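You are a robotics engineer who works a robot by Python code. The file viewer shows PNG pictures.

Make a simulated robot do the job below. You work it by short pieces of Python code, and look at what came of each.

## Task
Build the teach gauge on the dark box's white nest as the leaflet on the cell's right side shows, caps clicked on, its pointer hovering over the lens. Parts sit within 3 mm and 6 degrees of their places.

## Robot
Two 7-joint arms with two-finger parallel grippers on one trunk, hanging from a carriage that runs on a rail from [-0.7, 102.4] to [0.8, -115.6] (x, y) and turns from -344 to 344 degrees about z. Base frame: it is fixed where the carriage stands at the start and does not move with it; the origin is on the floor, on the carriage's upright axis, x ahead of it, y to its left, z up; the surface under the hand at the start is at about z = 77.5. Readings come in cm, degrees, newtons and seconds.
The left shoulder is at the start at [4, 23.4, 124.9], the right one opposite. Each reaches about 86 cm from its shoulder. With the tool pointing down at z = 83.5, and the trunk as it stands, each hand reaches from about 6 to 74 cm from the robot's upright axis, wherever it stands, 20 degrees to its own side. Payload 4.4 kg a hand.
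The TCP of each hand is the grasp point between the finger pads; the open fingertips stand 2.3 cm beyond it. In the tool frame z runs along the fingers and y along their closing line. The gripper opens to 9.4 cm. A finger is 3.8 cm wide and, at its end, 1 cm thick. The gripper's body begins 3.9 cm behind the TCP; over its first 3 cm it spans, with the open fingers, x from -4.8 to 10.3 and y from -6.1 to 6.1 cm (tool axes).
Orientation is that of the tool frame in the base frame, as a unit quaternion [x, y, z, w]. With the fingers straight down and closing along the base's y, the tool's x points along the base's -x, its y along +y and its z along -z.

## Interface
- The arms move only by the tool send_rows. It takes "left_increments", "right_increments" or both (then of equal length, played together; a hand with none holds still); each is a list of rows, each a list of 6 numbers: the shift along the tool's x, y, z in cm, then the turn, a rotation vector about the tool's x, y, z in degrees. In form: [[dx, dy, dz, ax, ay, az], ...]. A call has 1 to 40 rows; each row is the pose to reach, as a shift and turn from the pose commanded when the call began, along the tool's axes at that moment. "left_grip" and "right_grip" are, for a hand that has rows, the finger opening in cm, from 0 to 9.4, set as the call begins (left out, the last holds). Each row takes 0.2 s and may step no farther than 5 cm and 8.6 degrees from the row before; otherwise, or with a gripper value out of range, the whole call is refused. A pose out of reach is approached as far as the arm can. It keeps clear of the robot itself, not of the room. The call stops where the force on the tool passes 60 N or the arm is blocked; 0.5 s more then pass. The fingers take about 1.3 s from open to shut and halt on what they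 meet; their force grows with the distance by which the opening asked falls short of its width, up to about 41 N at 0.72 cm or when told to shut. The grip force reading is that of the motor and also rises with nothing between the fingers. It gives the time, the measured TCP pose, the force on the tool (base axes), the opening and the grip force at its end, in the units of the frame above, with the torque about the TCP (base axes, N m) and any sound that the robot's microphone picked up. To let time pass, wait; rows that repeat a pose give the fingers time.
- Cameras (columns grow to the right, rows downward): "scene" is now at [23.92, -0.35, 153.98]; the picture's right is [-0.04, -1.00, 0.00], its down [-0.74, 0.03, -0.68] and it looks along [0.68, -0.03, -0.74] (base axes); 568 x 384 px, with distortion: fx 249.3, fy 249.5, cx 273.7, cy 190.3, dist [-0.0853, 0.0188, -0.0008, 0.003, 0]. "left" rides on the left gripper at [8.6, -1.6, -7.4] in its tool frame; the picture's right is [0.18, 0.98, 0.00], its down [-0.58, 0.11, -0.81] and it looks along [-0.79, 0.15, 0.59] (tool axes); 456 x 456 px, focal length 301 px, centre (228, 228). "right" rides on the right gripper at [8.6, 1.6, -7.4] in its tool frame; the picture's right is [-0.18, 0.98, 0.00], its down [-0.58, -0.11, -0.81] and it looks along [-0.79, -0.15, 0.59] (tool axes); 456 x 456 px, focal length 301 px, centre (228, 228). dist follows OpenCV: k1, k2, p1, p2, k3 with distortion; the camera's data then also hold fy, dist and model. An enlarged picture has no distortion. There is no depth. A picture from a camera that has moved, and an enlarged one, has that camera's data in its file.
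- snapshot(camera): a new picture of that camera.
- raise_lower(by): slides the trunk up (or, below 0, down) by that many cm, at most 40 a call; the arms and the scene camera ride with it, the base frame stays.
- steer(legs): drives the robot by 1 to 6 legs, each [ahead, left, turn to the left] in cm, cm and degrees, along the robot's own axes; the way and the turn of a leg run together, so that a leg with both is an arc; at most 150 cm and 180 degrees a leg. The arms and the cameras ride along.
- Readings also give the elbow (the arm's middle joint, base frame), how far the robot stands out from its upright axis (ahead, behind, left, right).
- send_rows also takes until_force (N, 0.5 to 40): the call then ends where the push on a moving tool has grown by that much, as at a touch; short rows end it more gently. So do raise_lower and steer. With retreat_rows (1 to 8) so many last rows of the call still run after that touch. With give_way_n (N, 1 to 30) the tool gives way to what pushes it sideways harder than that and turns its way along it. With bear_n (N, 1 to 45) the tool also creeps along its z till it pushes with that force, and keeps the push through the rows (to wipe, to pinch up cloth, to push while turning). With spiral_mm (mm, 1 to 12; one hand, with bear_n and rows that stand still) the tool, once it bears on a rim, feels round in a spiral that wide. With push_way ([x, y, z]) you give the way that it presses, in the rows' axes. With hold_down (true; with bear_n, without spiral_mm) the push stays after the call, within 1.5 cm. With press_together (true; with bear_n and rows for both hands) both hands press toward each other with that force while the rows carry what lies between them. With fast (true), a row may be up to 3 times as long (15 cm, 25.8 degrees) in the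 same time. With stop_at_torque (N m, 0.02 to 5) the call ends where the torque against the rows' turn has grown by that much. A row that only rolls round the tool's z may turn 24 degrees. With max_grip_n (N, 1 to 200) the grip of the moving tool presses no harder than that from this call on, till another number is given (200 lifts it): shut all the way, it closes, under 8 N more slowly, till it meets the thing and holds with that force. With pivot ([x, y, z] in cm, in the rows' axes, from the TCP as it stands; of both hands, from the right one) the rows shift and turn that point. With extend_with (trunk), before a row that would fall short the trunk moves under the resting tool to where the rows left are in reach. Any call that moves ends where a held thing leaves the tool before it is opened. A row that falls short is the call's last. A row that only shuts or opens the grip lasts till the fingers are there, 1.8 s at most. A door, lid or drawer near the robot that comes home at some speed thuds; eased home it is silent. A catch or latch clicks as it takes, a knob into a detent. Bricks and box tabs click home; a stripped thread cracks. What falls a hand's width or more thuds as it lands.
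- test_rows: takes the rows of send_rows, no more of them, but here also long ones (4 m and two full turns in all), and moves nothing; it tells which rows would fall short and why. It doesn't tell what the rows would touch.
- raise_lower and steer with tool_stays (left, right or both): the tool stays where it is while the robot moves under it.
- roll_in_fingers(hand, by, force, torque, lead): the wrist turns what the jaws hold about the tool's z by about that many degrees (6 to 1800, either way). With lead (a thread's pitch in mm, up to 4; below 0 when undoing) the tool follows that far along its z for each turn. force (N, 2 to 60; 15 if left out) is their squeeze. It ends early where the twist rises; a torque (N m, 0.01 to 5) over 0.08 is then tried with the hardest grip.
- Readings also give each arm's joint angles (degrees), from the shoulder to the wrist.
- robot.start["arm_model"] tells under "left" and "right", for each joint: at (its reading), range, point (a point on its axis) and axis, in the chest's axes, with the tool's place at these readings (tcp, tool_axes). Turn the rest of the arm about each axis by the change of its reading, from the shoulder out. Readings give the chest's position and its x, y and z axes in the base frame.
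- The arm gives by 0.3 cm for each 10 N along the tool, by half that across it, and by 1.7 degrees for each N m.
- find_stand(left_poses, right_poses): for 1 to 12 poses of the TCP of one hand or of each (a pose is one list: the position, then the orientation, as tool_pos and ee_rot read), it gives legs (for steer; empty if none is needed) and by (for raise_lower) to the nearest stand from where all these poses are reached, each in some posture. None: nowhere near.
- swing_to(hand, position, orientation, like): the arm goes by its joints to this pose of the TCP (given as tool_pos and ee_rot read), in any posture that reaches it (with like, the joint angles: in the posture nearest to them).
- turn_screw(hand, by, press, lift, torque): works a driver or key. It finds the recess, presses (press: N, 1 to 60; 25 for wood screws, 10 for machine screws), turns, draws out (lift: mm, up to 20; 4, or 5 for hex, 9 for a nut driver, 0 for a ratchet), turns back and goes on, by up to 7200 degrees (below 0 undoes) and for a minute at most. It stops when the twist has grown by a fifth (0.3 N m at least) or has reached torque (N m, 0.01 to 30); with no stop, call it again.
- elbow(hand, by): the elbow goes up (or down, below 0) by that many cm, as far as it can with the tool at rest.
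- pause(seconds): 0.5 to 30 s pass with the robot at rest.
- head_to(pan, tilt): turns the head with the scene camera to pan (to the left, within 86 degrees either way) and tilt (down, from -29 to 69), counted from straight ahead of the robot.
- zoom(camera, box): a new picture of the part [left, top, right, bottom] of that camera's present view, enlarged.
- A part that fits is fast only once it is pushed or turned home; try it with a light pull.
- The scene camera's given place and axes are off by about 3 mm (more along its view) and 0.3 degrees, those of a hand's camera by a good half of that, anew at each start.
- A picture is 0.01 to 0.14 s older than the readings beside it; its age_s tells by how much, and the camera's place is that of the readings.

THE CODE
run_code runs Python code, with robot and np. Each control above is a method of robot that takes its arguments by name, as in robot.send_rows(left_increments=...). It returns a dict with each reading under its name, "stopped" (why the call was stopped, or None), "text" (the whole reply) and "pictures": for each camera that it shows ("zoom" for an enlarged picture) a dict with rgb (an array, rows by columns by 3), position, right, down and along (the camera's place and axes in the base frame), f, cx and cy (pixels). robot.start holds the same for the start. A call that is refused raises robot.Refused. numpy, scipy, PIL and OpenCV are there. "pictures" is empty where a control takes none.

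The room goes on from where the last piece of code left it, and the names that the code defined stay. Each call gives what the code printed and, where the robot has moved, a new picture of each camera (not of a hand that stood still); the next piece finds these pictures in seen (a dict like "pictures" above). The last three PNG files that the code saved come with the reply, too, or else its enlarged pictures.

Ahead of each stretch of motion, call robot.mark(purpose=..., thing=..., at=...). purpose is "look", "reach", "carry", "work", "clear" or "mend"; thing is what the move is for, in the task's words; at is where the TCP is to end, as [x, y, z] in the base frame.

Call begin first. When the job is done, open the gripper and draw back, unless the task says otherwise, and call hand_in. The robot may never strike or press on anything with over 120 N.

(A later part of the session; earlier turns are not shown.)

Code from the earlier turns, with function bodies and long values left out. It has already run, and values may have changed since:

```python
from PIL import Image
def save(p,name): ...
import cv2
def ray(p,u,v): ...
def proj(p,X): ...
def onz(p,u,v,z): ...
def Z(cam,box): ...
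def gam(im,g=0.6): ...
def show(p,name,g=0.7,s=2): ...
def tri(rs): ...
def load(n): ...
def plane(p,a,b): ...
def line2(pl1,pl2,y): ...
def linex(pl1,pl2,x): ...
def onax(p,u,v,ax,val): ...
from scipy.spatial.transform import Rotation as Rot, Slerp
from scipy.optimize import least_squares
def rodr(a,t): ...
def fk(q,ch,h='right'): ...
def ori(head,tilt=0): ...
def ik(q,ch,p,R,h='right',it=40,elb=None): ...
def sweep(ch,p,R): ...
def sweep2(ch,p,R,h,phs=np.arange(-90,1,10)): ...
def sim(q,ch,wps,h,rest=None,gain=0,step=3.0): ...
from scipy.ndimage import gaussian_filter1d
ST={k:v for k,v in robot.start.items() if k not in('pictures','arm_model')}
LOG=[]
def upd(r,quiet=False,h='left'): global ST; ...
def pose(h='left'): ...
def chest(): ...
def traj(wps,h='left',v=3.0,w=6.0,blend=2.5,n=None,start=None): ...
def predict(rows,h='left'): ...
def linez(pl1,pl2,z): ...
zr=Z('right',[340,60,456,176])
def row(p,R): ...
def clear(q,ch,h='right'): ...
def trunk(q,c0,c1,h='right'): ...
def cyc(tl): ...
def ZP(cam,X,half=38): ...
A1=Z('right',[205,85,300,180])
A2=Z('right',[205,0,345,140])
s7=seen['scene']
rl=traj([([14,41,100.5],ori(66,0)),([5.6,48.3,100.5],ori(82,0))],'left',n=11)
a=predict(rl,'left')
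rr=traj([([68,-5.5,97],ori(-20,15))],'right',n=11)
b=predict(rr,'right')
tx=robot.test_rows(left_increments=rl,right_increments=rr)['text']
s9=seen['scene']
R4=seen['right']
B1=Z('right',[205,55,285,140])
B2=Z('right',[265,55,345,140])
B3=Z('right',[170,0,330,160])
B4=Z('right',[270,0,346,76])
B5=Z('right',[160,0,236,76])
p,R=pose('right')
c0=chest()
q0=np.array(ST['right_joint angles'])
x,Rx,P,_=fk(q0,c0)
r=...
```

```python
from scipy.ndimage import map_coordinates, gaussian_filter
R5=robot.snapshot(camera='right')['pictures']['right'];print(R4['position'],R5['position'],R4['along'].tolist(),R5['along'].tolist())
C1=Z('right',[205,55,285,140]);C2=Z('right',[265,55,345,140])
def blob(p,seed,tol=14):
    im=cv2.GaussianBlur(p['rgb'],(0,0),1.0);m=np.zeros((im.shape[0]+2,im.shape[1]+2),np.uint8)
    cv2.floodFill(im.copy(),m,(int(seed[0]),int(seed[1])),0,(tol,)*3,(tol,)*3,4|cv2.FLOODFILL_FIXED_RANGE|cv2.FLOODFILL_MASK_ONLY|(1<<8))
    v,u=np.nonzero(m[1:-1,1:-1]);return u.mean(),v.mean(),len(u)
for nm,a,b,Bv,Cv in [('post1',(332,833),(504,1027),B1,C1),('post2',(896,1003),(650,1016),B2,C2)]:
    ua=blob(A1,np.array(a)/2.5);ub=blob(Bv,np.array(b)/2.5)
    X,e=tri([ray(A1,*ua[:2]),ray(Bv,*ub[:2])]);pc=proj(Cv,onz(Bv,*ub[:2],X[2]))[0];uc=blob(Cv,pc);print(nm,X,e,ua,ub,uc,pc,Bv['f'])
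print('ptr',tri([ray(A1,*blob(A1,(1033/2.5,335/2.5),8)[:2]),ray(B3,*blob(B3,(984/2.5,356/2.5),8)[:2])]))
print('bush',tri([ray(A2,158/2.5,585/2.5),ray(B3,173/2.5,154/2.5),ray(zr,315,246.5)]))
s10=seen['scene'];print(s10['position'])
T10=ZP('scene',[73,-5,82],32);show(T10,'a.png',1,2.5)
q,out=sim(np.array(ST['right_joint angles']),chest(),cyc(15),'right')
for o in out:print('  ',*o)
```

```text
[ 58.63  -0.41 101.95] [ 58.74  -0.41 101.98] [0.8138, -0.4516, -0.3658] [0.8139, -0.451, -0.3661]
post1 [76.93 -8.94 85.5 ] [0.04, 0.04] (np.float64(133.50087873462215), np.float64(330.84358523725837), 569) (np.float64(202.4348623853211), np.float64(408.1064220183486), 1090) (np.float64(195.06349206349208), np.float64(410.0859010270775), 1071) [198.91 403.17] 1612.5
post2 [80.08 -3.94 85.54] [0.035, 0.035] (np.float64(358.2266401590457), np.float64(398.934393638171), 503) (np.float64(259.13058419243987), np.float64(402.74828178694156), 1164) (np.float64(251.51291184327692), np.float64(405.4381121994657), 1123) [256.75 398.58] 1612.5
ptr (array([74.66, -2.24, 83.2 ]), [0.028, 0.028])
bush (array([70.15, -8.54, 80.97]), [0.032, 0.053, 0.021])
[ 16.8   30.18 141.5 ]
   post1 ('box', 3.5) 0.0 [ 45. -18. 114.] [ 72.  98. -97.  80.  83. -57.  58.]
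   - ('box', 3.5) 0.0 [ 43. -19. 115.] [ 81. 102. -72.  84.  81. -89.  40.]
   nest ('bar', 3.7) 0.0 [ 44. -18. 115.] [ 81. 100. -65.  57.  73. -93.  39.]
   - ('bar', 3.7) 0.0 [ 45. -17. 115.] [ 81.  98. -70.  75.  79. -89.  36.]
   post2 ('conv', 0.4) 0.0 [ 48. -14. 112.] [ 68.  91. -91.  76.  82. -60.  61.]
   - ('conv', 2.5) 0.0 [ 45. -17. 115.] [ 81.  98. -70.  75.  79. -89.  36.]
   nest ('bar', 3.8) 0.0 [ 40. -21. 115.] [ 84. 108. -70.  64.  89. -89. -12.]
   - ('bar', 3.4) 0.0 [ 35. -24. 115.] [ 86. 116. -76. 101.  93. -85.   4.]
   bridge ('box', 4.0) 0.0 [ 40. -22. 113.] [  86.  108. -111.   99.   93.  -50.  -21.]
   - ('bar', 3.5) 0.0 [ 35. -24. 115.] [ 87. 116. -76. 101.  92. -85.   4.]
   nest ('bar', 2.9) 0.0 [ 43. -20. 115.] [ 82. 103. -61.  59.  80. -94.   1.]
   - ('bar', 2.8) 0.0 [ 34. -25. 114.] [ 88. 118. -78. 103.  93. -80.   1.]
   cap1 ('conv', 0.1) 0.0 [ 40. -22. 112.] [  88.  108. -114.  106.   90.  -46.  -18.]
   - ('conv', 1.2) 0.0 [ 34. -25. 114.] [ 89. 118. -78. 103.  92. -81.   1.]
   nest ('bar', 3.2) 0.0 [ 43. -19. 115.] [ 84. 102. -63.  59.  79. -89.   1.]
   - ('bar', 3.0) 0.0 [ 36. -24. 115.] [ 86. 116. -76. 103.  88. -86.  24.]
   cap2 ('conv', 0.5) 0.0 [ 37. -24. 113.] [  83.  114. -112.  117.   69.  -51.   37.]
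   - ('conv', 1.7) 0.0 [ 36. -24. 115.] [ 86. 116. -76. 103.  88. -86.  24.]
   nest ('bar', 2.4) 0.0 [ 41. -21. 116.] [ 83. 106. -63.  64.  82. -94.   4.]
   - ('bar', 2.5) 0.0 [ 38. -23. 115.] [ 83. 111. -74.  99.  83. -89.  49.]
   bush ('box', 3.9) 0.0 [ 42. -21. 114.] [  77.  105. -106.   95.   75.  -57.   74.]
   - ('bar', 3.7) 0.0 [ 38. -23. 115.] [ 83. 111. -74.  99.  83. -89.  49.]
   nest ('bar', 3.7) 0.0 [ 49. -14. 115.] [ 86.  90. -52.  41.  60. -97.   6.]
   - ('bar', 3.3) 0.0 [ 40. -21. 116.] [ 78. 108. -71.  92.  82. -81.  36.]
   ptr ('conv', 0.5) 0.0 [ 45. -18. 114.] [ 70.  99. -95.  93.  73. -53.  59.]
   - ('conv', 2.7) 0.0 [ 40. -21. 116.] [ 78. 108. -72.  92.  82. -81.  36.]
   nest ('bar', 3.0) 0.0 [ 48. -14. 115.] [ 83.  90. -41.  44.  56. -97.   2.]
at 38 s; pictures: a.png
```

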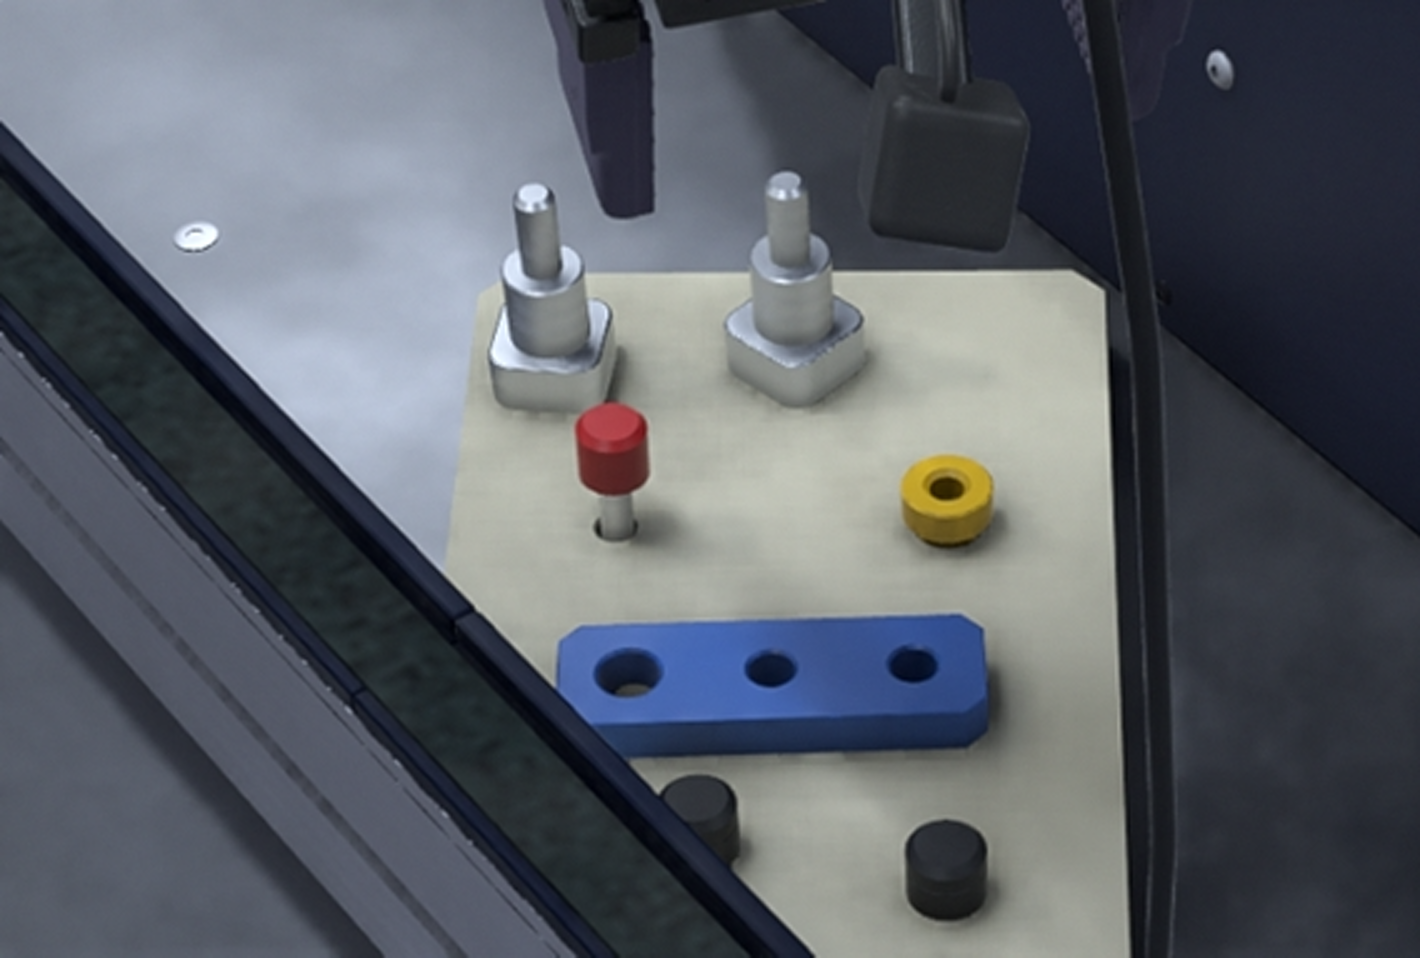

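```python
def circ(r,z,n=48,c=(0,0)):
    a=np.linspace(0,2*np.pi,n,endpoint=False);return np.c_[c[0]+r*np.cos(a),c[1]+r*np.sin(a),np.full(n,z)],np.c_[-np.sin(a),np.cos(a),0*a]
def rrect(a,b,rc,z,n=10,m=4,c=(0,0)):
    P=[];T=[]
    for k in range(4):
        u,w=(a,b) if k%2==0 else (b,a);Rk=rodr([0,0,1],k*np.pi/2)
        s=(np.arange(n)+.5)/n*2-1;an=(np.arange(m)+.5)/m*np.pi/2
        P.append(np.r_[np.c_[np.full(n,u),s*(w-rc),np.full(n,z)],np.c_[u-rc+rc*np.cos(an),w-rc+rc*np.sin(an),np.full(m,z)]]@Rk.T)
        T.append(np.r_[np.tile([0,1,0],(n,1)),np.c_[-np.sin(an),np.cos(an),0*an]]@Rk.T)
    return np.vstack(P)+[c[0],c[1],0],np.vstack(T)
def sides(r,z0,z1,o,n=8,c=(0,0)):
    v=o[:2]-c;d=np.linalg.norm(v);a0=np.arctan2(v[1],v[0]);da=np.arccos(min(r/d,1));zz=z0+(np.arange(n)+.5)/n*(z1-z0)
    P=np.vstack([np.c_[np.full(n,c[0]+r*np.cos(a0+s*da)),np.full(n,c[1]+r*np.sin(a0+s*da)),zz] for s in(1,-1)]);return P,np.tile([0,0,1.],(2*n,1))
def sdr(X,a,b,rc):
    q=np.abs(X[...,:2])-[a-rc,b-rc];return np.linalg.norm(np.maximum(q,0),axis=-1)+np.minimum(q.max(-1),0)-rc
def post_curves(g,o): return [rrect(g['a']-g['cb'],g['a']-g['cb'],g['rc'],0.0),rrect(g['a'],g['a'],g['rc'],g['h1']-.04),circ(g['r2'],g['h1']),circ(g['r2'],g['h2']-.05),circ(g['r3'],g['h2']),circ(g['r3'],g['h3']),circ(g['r4'],g['h4']),sides(g['r2'],g['h1'],g['h2'],o),sides(g['r3'],g['h2'],g['h3'],o)]
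def post_in(g,X):
    r=np.linalg.norm(X[...,:2],axis=-1);z=X[...,2];e=.01
    return (z>0)&(((z<g['h1']-.05)&(sdr(X,g['a'],g['a'],g['rc'])<-e-g['cb']))|((z<g['h2']-.06)&(r<g['r2']-e))|((z<g['h3']-e)&(r<g['r3']-e))|((z<g['h4']-e)&(r<g['r4']-e)))
POST=(post_curves,post_in)
def frame(g): return np.array([g['x'],g['y'],g['z']]),Rot.from_rotvec([g.get('rx',0),g.get('ry',0),0],degrees=True).as_matrix()@rodr([0,0,1],np.radians(g.get('yaw',0)))
def pts(M,g,p):
    t,R=frame(g);o=R.T@(np.array(p['position'])-t);cs=M[0](g,o)
    return np.vstack([c[0] for c in cs])@R.T+t,np.vstack([c[1] for c in cs])@R.T
def hidden(M,g,X,p):
    t,R=frame(g);d=np.array(p['position'])-X;d/=np.linalg.norm(d,axis=1)[:,None]
    Q=X[:,None]+np.r_[np.arange(.04,1,.03),np.arange(1,10,.08)][None,:,None]*d[:,None];return M[1](g,(Q-t)@R).any(1)
def edges(M,g,p,w,occ=(),thr=2.0):
    X,T=pts(M,g,p);ok=~hidden(M,g,X,p)
    for M2,g2 in occ: ok&=~hidden(M2,g2,X,p)
    u=proj(p,X);t=proj(p,X+.01*T)-u;t/=np.linalg.norm(t,axis=1)[:,None]+1e-12;nn=np.c_[-t[:,1],t[:,0]];H,W=p['rgb'].shape[:2]
    ok&=(u[:,0]>3)&(u[:,0]<W-4)&(u[:,1]>3)&(u[:,1]<H-4)
    if 'sm' not in p:p['sm']=gaussian_filter(255*(p['rgb']/255.)**.7,(.9,.9,0))
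    s=np.arange(-w-1,w+1.01,.25);pr=0
    for k in(-1.5,0,1.5):
        q=u[:,None]+s[None,:,None]*nn[:,None]+k*t[:,None]-PXO
        pr=pr+np.stack([map_coordinates(p['sm'][...,c],[q[...,1],q[...,0]],order=1,mode='nearest') for c in range(3)],-1)/3
    gr=np.linalg.norm(gaussian_filter1d(pr,2,axis=1,order=1),axis=-1)*4/1.732;sc=(gr*np.exp(-.5*(s/(w*.9))**2))
    pk=np.zeros_like(gr,bool);pk[:,4:-4]=(gr[:,4:-4]>=gr[:,3:-5])&(gr[:,4:-4]>=gr[:,5:-3]);sc=sc*pk
    i=sc.argmax(1);ok&=sc.max(1)>thr
    return ok,u+s[i][:,None]*nn,nn
PXO=0.5
def fit(M,g,views,free,ws=(8,5,3,2),occ=(),shift=False,prior=None,thr=2.0,quiet=False):
    g=dict(g);g0=dict(g);sh=np.zeros((len(views),3));V=[dict(v) for v in views]
    for w in ws:
        E=[edges(M,g,p,w,occ,thr) for p in V]
        def f(x):
            gg=dict(g,**dict(zip(free,x)));o=[]
            for i,(p,(ok,ue,nn)) in enumerate(zip(V,E)):
                if shift: p['position']=np.array(views[i]['position'])+x[len(free)+3*i:len(free)+3*i+3]
                e=((proj(p,pts(M,gg,p)[0][ok])-ue[ok])*nn[ok]).sum(1);c=max(w/3,.7);o.append(np.sign(e)*c*np.sqrt(np.log1p((e/c)**2)))
            if shift:o.append(x[len(free):]/.05*2)
            if prior:o.append([(gg[k]-g0[k])/s*2 for k,s in prior.items()])
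            return np.concatenate(o)
        r=least_squares(f,np.r_[[g[k] for k in free],sh.ravel() if shift else []],x_scale=[10 if k in('yaw','rx','ry') else .2 for k in free]+[.2]*(sh.size*shift),max_nfev=30);f(r.x)
        g.update({k:float(v) for k,v in zip(free,r.x)})
        if shift:sh=r.x[len(free):].reshape(-1,3)
    if not quiet:print({k:round(g[k],3) for k in free},'rms %.2f n %d'%(np.sqrt((r.fun**2).mean()),len(r.fun)),sh.round(3).tolist() if shift else '')
    return (g,V) if shift else g
def draw(p,items,name,s=2.5,gm=0.8,flip=False,occ=()):
    im=cv2.resize(gam(p['rgb'],gm),None,fx=s,fy=s,interpolation=cv2.INTER_CUBIC)
    for j,(M,g) in enumerate(items):
        X,_=pts(M,g,p);ok=np.ones(len(X),bool)
        for M2,g2 in list(items)+list(occ): ok&=~hidden(M2,g2,X,p)
        for u in proj(p,X[ok]):cv2.circle(im,(int((u[0]*s-.5)*8),int((u[1]*s-.5)*8)),13,[(255,0,0),(0,255,0),(255,0,255),(0,255,255)][j%4],-1,cv2.LINE_AA,3)
    if flip:im=im[::-1,::-1]
    Image.fromarray(im).save(name)
g=dict(x=76.93,y=-8.94,z=79.9,yaw=13,a=1.2,cb=0.0,rc=.4,h1=1.3,r2=.8,h2=3.2,r3=.4,h3=5.45,r4=.28,h4=5.6)
dims=['a','rc','h1','r2','h2','r3','h3','r4','h4']
g1,V=fit(POST,g,[A1,B1,C1],['x','y','z','yaw']+dims,ws=(14,10,7,5,3,2),shift=True)
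draw(V[1],[(POST,g1)],'a.png')
g2,V=fit(POST,dict(g1,x=80.08,y=-3.94,yaw=50),[A1,B2,C2],['x','y','z','yaw']+dims,ws=(12,8,5,3,2),shift=True)
draw(V[1],[(POST,g2)],'b.png')
```

```text
{'x': 76.904, 'y': -8.965, 'z': 80.085, 'yaw': 11.34, 'a': 1.344, 'rc': 0.612, 'h1': 1.376, 'r2': 0.981, 'h2': 3.362, 'r3': 0.494, 'h3': 5.393, 'r4': 0.345, 'h4': 5.544} rms 0.44 n 832 [[0.057, -0.002, 0.024], [-0.002, -0.051, 0.013], [-0.055, 0.053, -0.037]]
{'x': 80.081, 'y': -3.976, 'z': 80.129, 'yaw': 47.115, 'a': 1.341, 'rc': 0.589, 'h1': 1.376, 'r2': 0.982, 'h2': 3.354, 'r3': 0.493, 'h3': 5.377, 'r4': 0.344, 'h4': 5.528} rms 0.45 n 829 [[0.052, 0.002, 0.024], [-0.003, -0.055, 0.011], [-0.049, 0.052, -0.035]]
at 38 s; pictures: a.png, b.png
```

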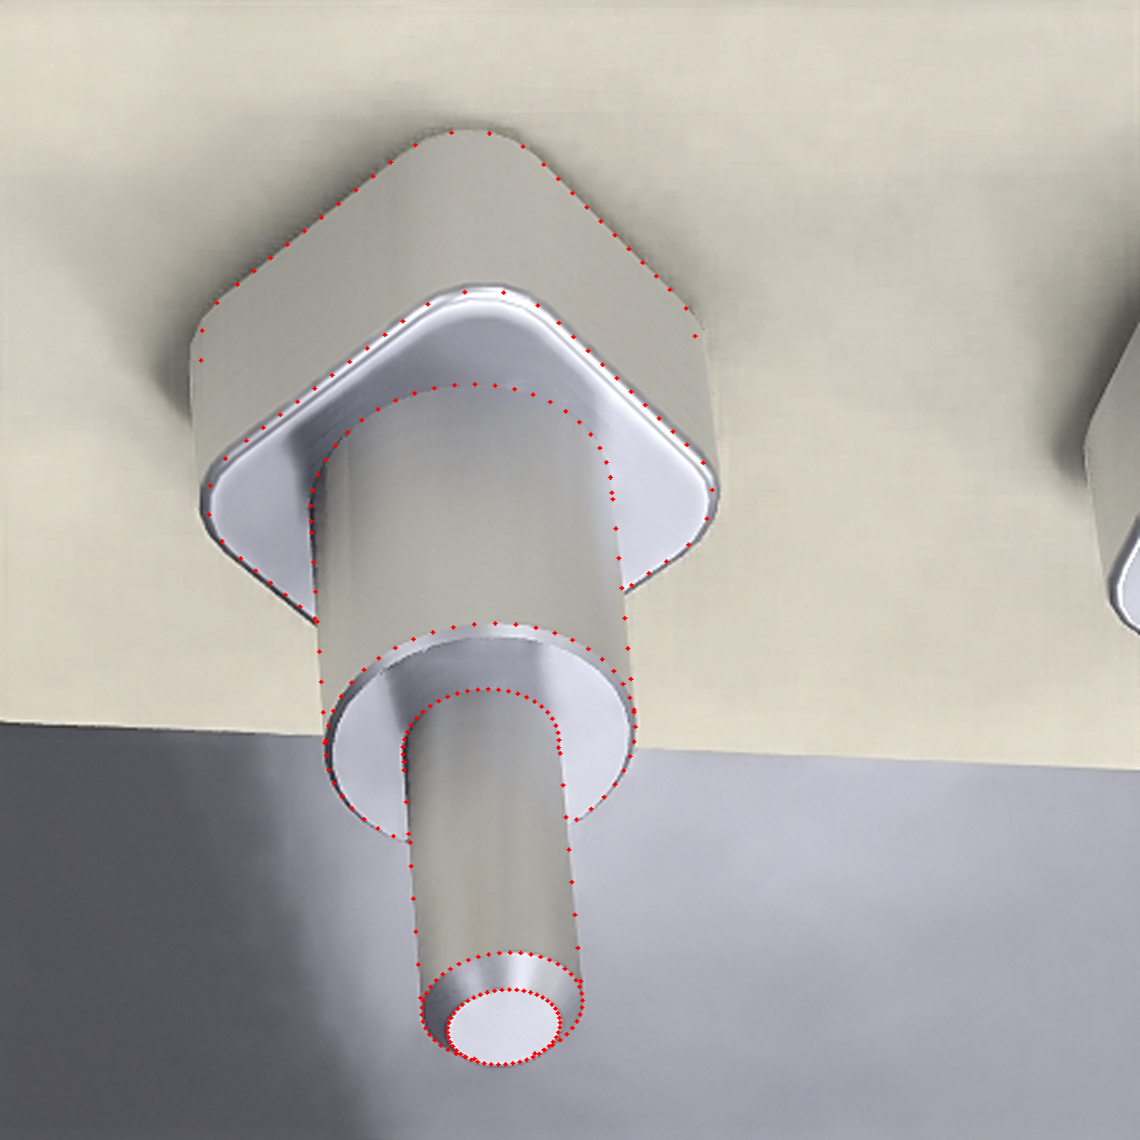

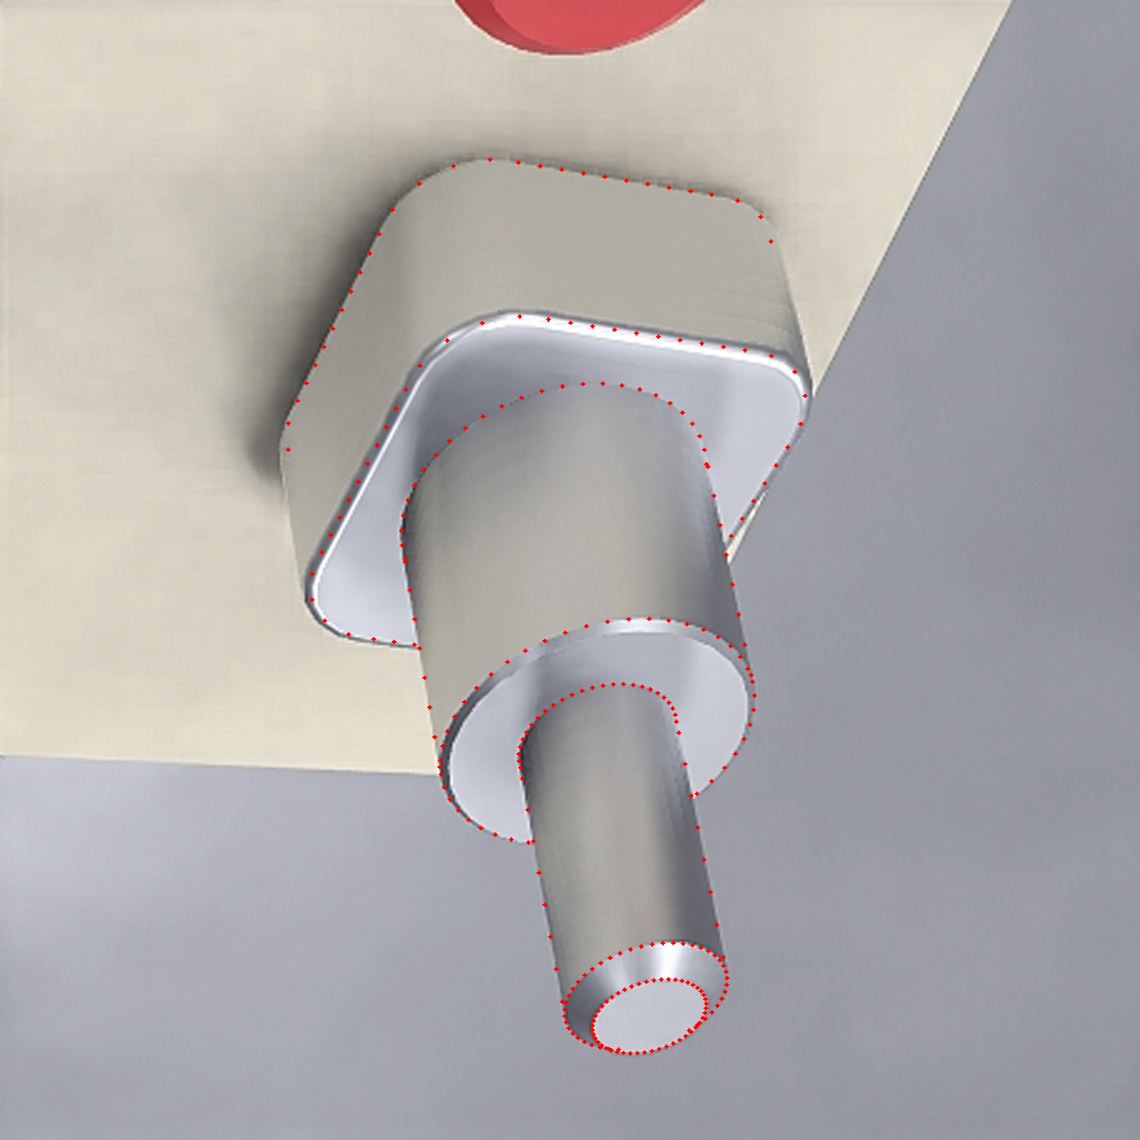

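```python
F1=Z('right',[60,130,180,280]);show(F1,'a.png',.55,2.5)
F2=Z('right',[320,90,456,250]);show(F2,'b.png',.55,2.5)
SC=[Z('right',[np.clip(u-38,0,380),v-38,np.clip(u-38,0,380)+76,v+38]) for u,v in [(57,305),(127,299),(319,284),(410,276)]]
im=np.vstack([np.hstack([gam(SC[0]['rgb'],.5),gam(SC[1]['rgb'],.5)]),np.hstack([gam(SC[2]['rgb'],.5),gam(SC[3]['rgb'],.5)])]);Image.fromarray(im).save('c.png')
```

```text
at 38 s; pictures: a.png, b.png, c.png
```

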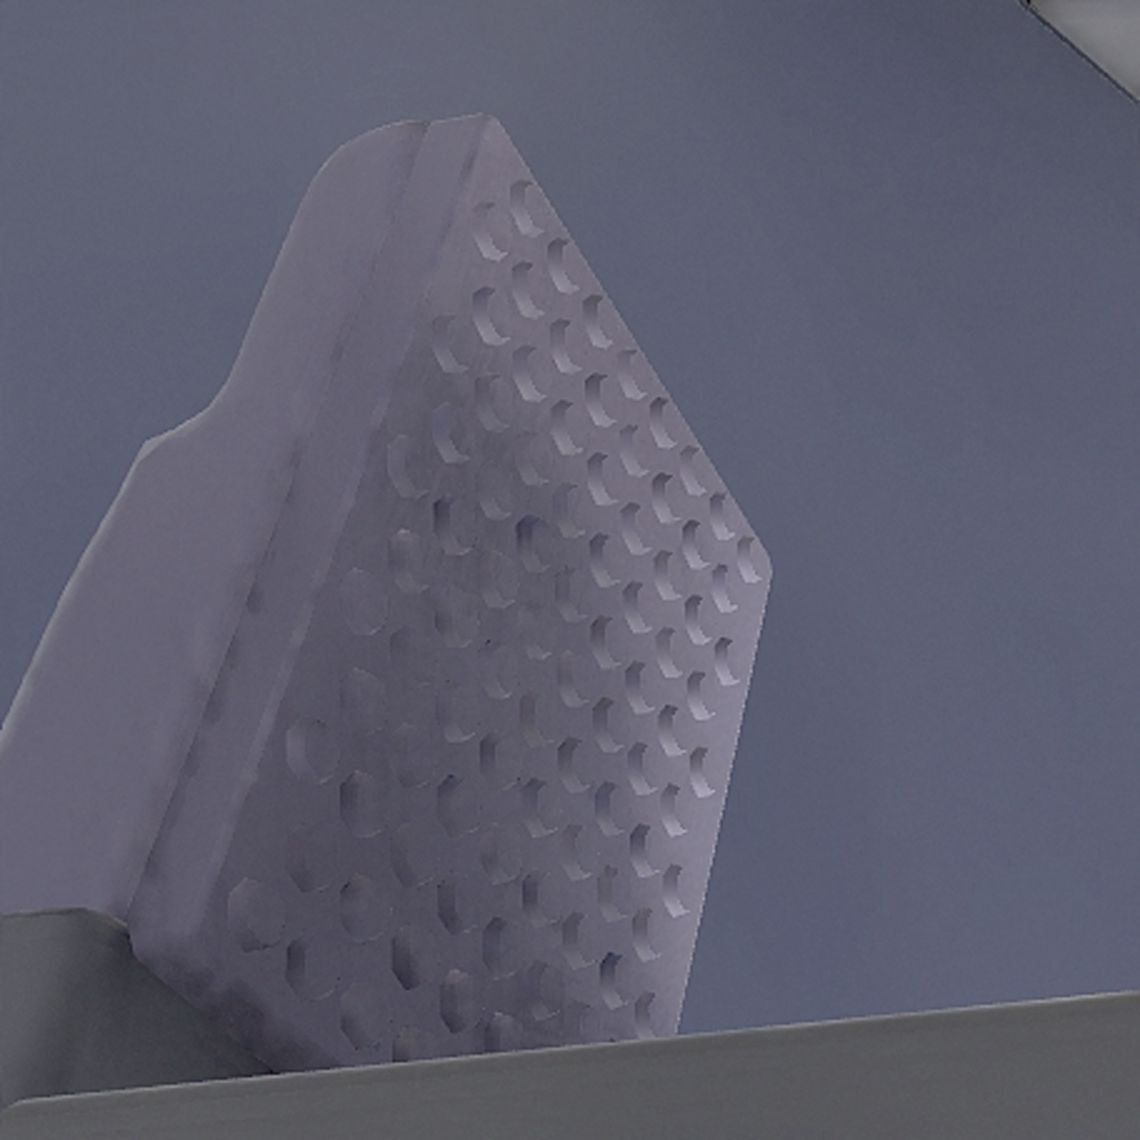

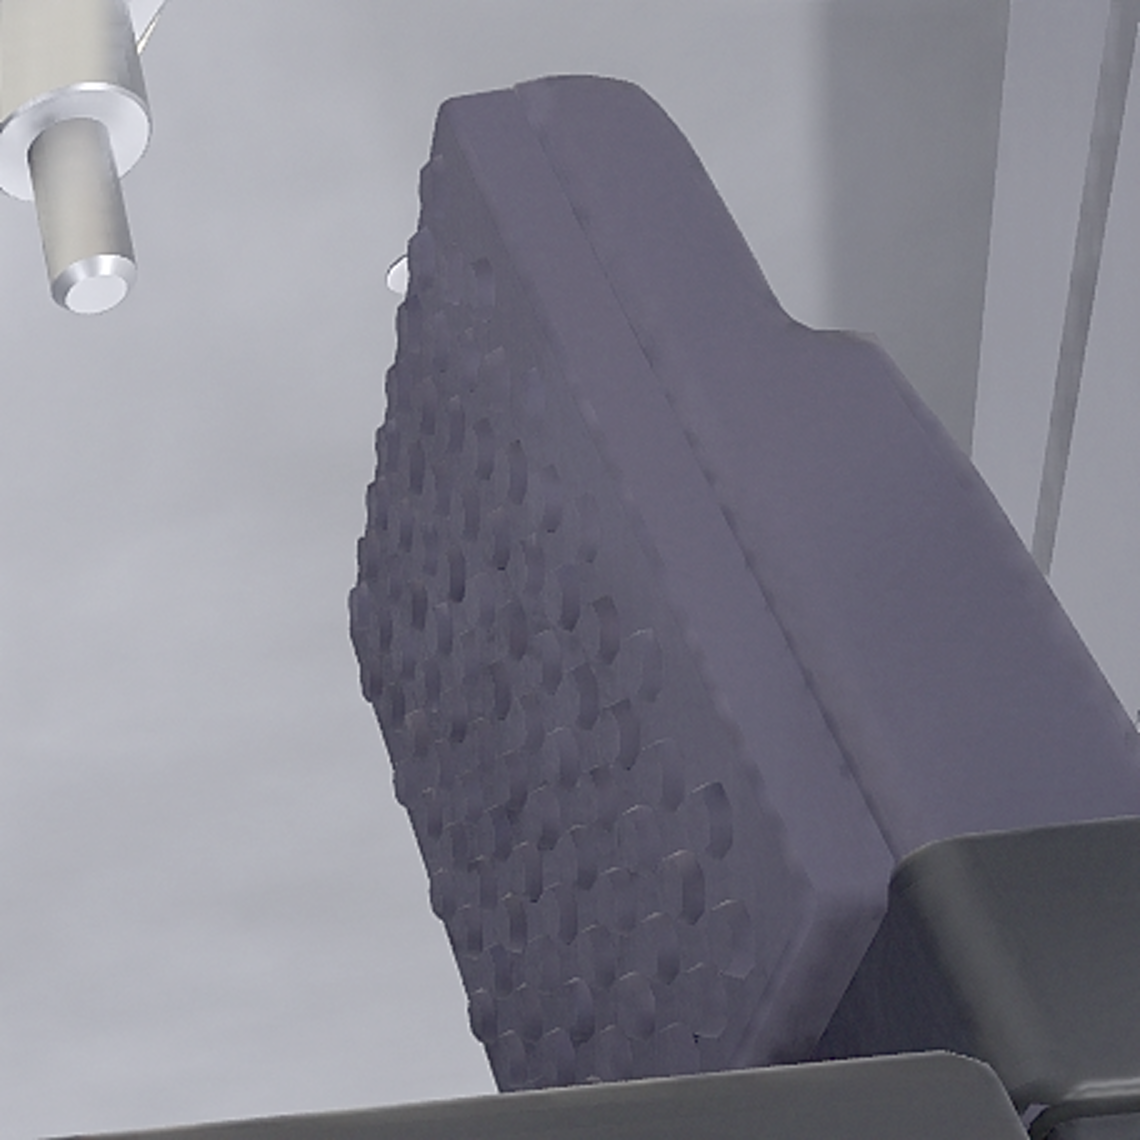

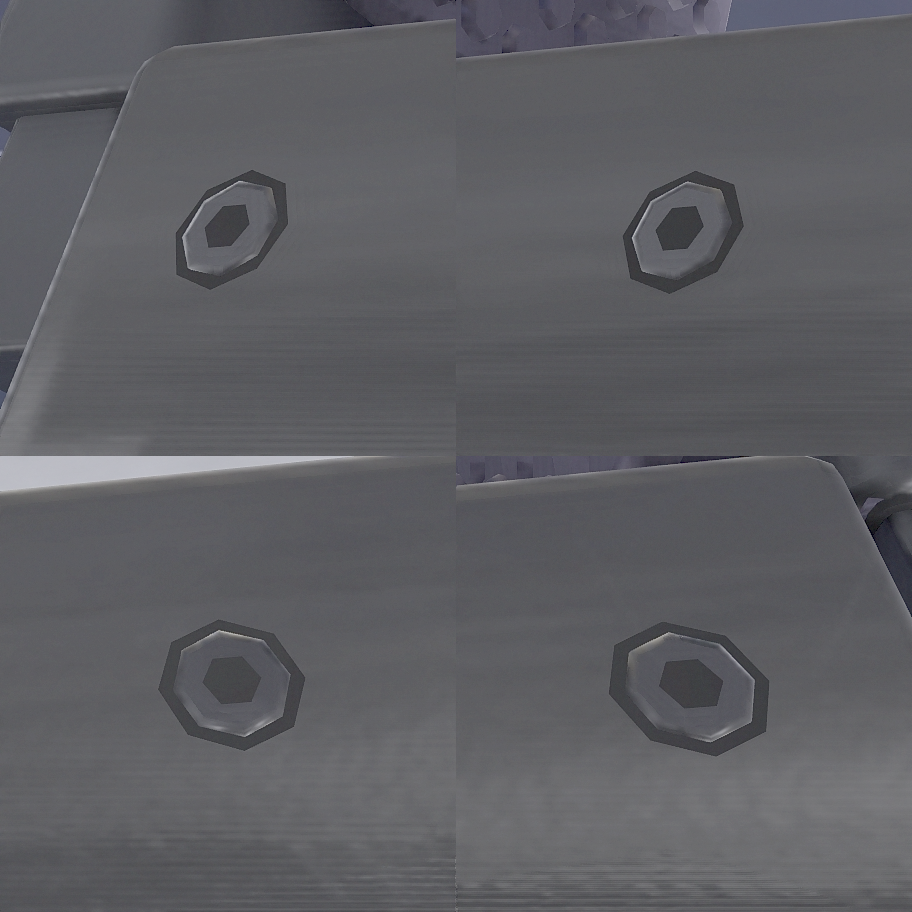

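```python
al=np.array([-0.7922,-0.1488,0.5918]);al/=np.linalg.norm(al);rt=np.cross([0,0,-1],al);rt/=np.linalg.norm(rt);dn=np.cross(al,rt)
CR0=np.c_[rt,dn,al];CT0=np.array([8.62,1.6,-7.42]);print(CR0.T.round(4).tolist())
def tcam(p,t=CT0,R=CR0): return dict(p,position=np.array(t),right=R[:,0],down=R[:,1],along=R[:,2])
for nm,F,uv,y in [('near',F1,(490,112),-4.73),('far',F1,(773,565),-4.73),('top',F1,(195,960),-4.73),('near',F2,(441,100),4.73),('far',F2,(360,640),4.73),('top',F2,(815,905),4.73)]:
    print(nm,onax(tcam(F),uv[0]/2.5,uv[1]/2.5,1,y),onax(tcam(F),uv[0]/2.5,uv[1]/2.5,2,2.3))
su=[(227.5,227),(679.5-456,228),(232,680.5-456),(691.5-456,684-456)]
print([onax(tcam(S),*u,0,2.9) for S,u in zip(SC,su)])
pairs=[((SC[0],su[0]),(SC[3],su[3])),((SC[1],su[1]),(SC[2],su[2])),((F1,(146/2.5,441/2.5)),(F2,(874/2.5,334/2.5))),((F1,(131/2.5,935/2.5)),(F2,(889/2.5,890/2.5)))]
def f(x):
    t=CT0+x[:3];R=Rot.from_rotvec(x[3:6],degrees=True).as_matrix()@CR0;o=[]
    for F,uv,X in [(F1,(490,112),[x[6],-4.73,2.3]),(F1,(773,565),[-x[6],-4.73,2.3]),(F2,(441,100),[x[6],4.73,2.3]),(F2,(360,640),[-x[6],4.73,2.3])]:
        o+=list((proj(tcam(F,t,R),X)[0]-np.array(uv)/2.5)/2.5)
    for i,(a,b) in enumerate(pairs):
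        X=x[7+3*i:10+3*i];s=.7 if i<2 else 3
        o+=list((proj(tcam(a[0],t,R),X*[1,-1,1])[0]-a[1])/s)+list((proj(tcam(b[0],t,R),X)[0]-b[1])/s)
    return np.r_[o,x[:3]/.25,x[3:6]/.2,(x[6]-1.9)/.05]
r_=least_squares(f,np.r_[np.zeros(6),1.9,2.9,3.7,-4.4,2.9,2,-4.4,1.9,6,.5,1.9,5,-2.3]);print(r_.x.round(3).tolist(),r_.fun)
print(np.sqrt(np.diag(np.linalg.inv(r_.jac.T@r_.jac)))[:7])
```

```text
[[-0.1846, 0.9828, 0.0], [-0.5816, -0.1093, -0.8061], [-0.7922, -0.1488, 0.5918]]
near [ 1.64 -4.73  2.78] [ 1.96 -4.43  2.3 ]
far [-2.24 -4.73  2.8 ] [-1.71 -4.42  2.3 ]
top [ 1.57 -4.73 -2.57] [ -5.52 -11.09   2.3 ]
near [2.46 4.73 1.59] [1.97 4.98 2.3 ]
far [-0.81  4.73  1.39] [-1.78  5.05  2.3 ]
top [ 2.5   4.73 -3.11] [-5.19  8.66  2.3 ]
[array([ 2.9 , -3.44, -4.78]), array([ 2.9 , -1.75, -4.77]), array([ 2.9 ,  2.38, -4.77]), array([ 2.9 ,  4.08, -4.76])]
[-0.083, -0.285, -0.031, -0.074, 0.0, 0.052, 1.864, 2.672, 3.857, -4.734, 2.681, 2.114, -4.735, 1.922, 5.898, 0.088, 1.916, 4.953, -2.755] [-0.    0.11  0.21  0.81  0.73 -0.19 -1.3  -0.62 -0.04 -0.46  0.03  0.38
  0.04  0.5  -0.04 -0.45  0.01  0.09 -0.01 -0.08  0.05  0.5  -0.05 -0.44
 -0.33 -1.14 -0.12 -0.37  0.    0.26 -0.72]
[0.05 0.04 0.05 0.07 0.19 0.15 0.02]
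at 38 s; pictures: none, as the robot has not moved
```

```python
CAL=dict(t=CT0+r_.x[:3],R=Rot.from_rotvec(r_.x[3:6],degrees=True).as_matrix()@CR0)
def fuse(p,st=None):
    st=st or ST;U,_,Vt=np.linalg.svd(np.c_[p['right'],p['down'],p['along']]@CR0.T);Rc=U@Vt
    Rt=Rot.from_matrix([Rc,Rot.from_quat(st['right_ee_rot']).as_matrix()]).mean().as_matrix()
    pt=(np.array(p['position'])-Rt@CT0+np.array(st['right_tool_pos']))/2
    return dict(p,tp=pt,tR=Rt)
def W(p):
    R=p['tR']@CAL['R'];return dict(p,position=p['tp']+p['tR']@CAL['t'],right=R[:,0],down=R[:,1],along=R[:,2])
stA=[s for s in LOG if s['clock']==15.4][0];stB=[s for s in LOG if s['clock']==27.9][0]
A1,A2=[fuse(p,stA) for p in(A1,A2)];B1,B2,B3,B4,B5=[fuse(p,stB) for p in(B1,B2,B3,B4,B5)];C1,C2=fuse(C1),fuse(C2)
gP=dict(g1,a=1.37,rc=.6,h1=1.4,r2=1.0,h2=3.4,r3=.5,h3=5.45,r4=.35,h4=5.6)
def rebase(g,p,s=1):
    t,R=frame(g);o=np.array(p['position']);w=W(p);X=w['position']+s*np.c_[w['right'],w['down'],w['along']]@(np.c_[p['right'],p['down'],p['along']].T@(t-o));return dict(g,x=X[0],y=X[1],z=X[2])
res1=[fit(POST,rebase(gP,p,1.013),[W(p)],['x','y','z','yaw'],ws=(8,5,3,2)) for p in(A1,B1,C1)]
res2=[fit(POST,rebase(dict(gP,**{k:g2[k] for k in('x','y','z','yaw')}),p,1.013),[W(p)],['x','y','z','yaw'],ws=(8,5,3,2)) for p in(A1,B2,C2)]
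def HZ(X,rad):
    p=fuse(robot.snapshot(camera='right')['pictures']['right']);w=W(p);c=proj(w,X)[0];h=int(np.clip(rad*p['f']/((np.array(X)-w['position'])@w['along']),38,228))
    c=np.clip(c,h,456-h).astype(int);z=Z('right',[c[0]-h,c[1]-h,c[0]+h,c[1]+h]);return dict(z,tp=p['tp'],tR=p['tR'])
def gpose(xy,zc,hd,tl,xt=0.3):
    # TCP so that the finger's lowest corner is at zc and the tip edge crosses xy at tool x=xt
    R=ori(hd,tl);a=R@[xt,0,2.3];c=R@[1.9,0,2.3];return np.array([xy[0]-a[0],xy[1]-a[1],zc-c[2]]),R
def go(wps,grip=None,minc=1.5,**kw):
    tk={k:kw.pop(k) for k in('v','w','blend','n','start') if k in kw}
    rows=traj(wps,'right',**tk);w=predict(rows,'right')
    if w[1]<minc: raise RuntimeError('clearance')
    if grip is not None:kw['right_grip']=grip
    return upd(robot.send_rows(right_increments=rows,**kw),h='right')
m1=np.mean([frame(g)[0] for g in res1],0);print(m1)
pg,Rg=gpose(m1,m1[2]+1.65,-25,15);print(pg)
robot.mark(purpose='reach',thing='first post',at=list(pg))
go([(pg-3.5*Rg[:,2],Rg)],grip=4.2,v=2.0)
```

```text
{'x': 77.169, 'y': -9.361, 'z': 79.77, 'yaw': 10.904} rms 0.40 n 281 
{'x': 77.19, 'y': -9.308, 'z': 79.826, 'yaw': 11.41} rms 0.38 n 271 
{'x': 77.204, 'y': -9.35, 'z': 79.858, 'yaw': 11.372} rms 0.40 n 274 
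{'x': 80.476, 'y': -4.32, 'z': 79.721, 'yaw': 46.835} rms 0.37 n 279 
{'x': 80.476, 'y': -4.265, 'z': 79.818, 'yaw': 46.867} rms 0.44 n 271 
{'x': 80.489, 'y': -4.31, 'z': 79.849, 'yaw': 46.625} rms 0.43 n 270 
[77.19 -9.34 79.82]
[76.91 -9.21 84.18]
pred right [ 43.84 -18.8  114.24] [ 72.4 101.2 -93.6  84.2  82.1 -61.2  59. ] ('box', 3.7) 0.0
t=40.4 right p=[76.06 -8.79 87.45] hd=-25.0 tilt=14.7 roll=0.1 F=[0.4, 0.2, 0.2] M=[-0.02, 0.02, -0.03] w=4.24 g=0.1 elb=[43.88, -18.74, 114.27] q=[70.8, 101.2, -92.3, 84.0, 82.8, -61.0, 58.8] stop=None
    ["right joints allow a turn about the tool's z of: [110.0, -230.0]", 'stops so far: 1']
at 40 s; pictures: scene, right
```

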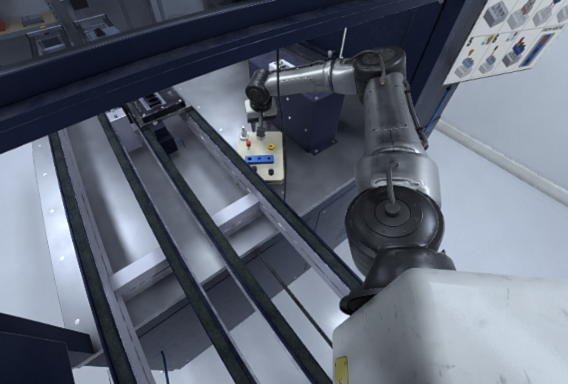

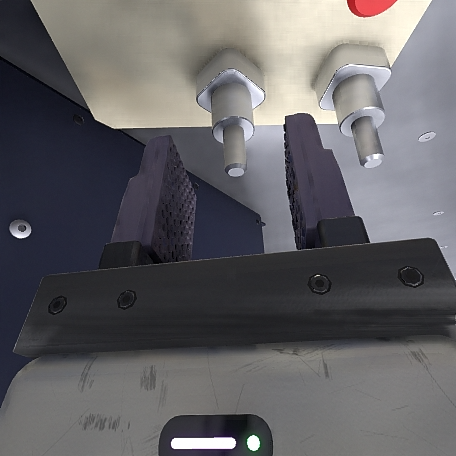

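```python
D1=HZ(m1+[0,0,2.7],3.7);D2=HZ([80.48,-4.3,82.5],3.8)
d1=fit(POST,res1[1],[W(D1)],['x','y','z','yaw'],ws=(12,8,5,3,2));d2=fit(POST,res2[1],[W(D2)],['x','y','z','yaw'],ws=(12,8,5,3,2))
draw(W(D1),[(POST,d1)],'a.png')
N10=ZP('scene',[79.5,-22.5,103],32);show(N10,'b.png',.8,2.5)
N11=ZP('scene',[65,-15,100],64);show(N11,'c.png',.6,2.5)
```

```text
{'x': 77.156, 'y': -9.368, 'z': 79.809, 'yaw': 11.305} rms 0.36 n 262 
{'x': 80.453, 'y': -4.336, 'z': 79.8, 'yaw': 46.648} rms 0.42 n 266
at 40 s; pictures: a.png, b.png, c.png
```

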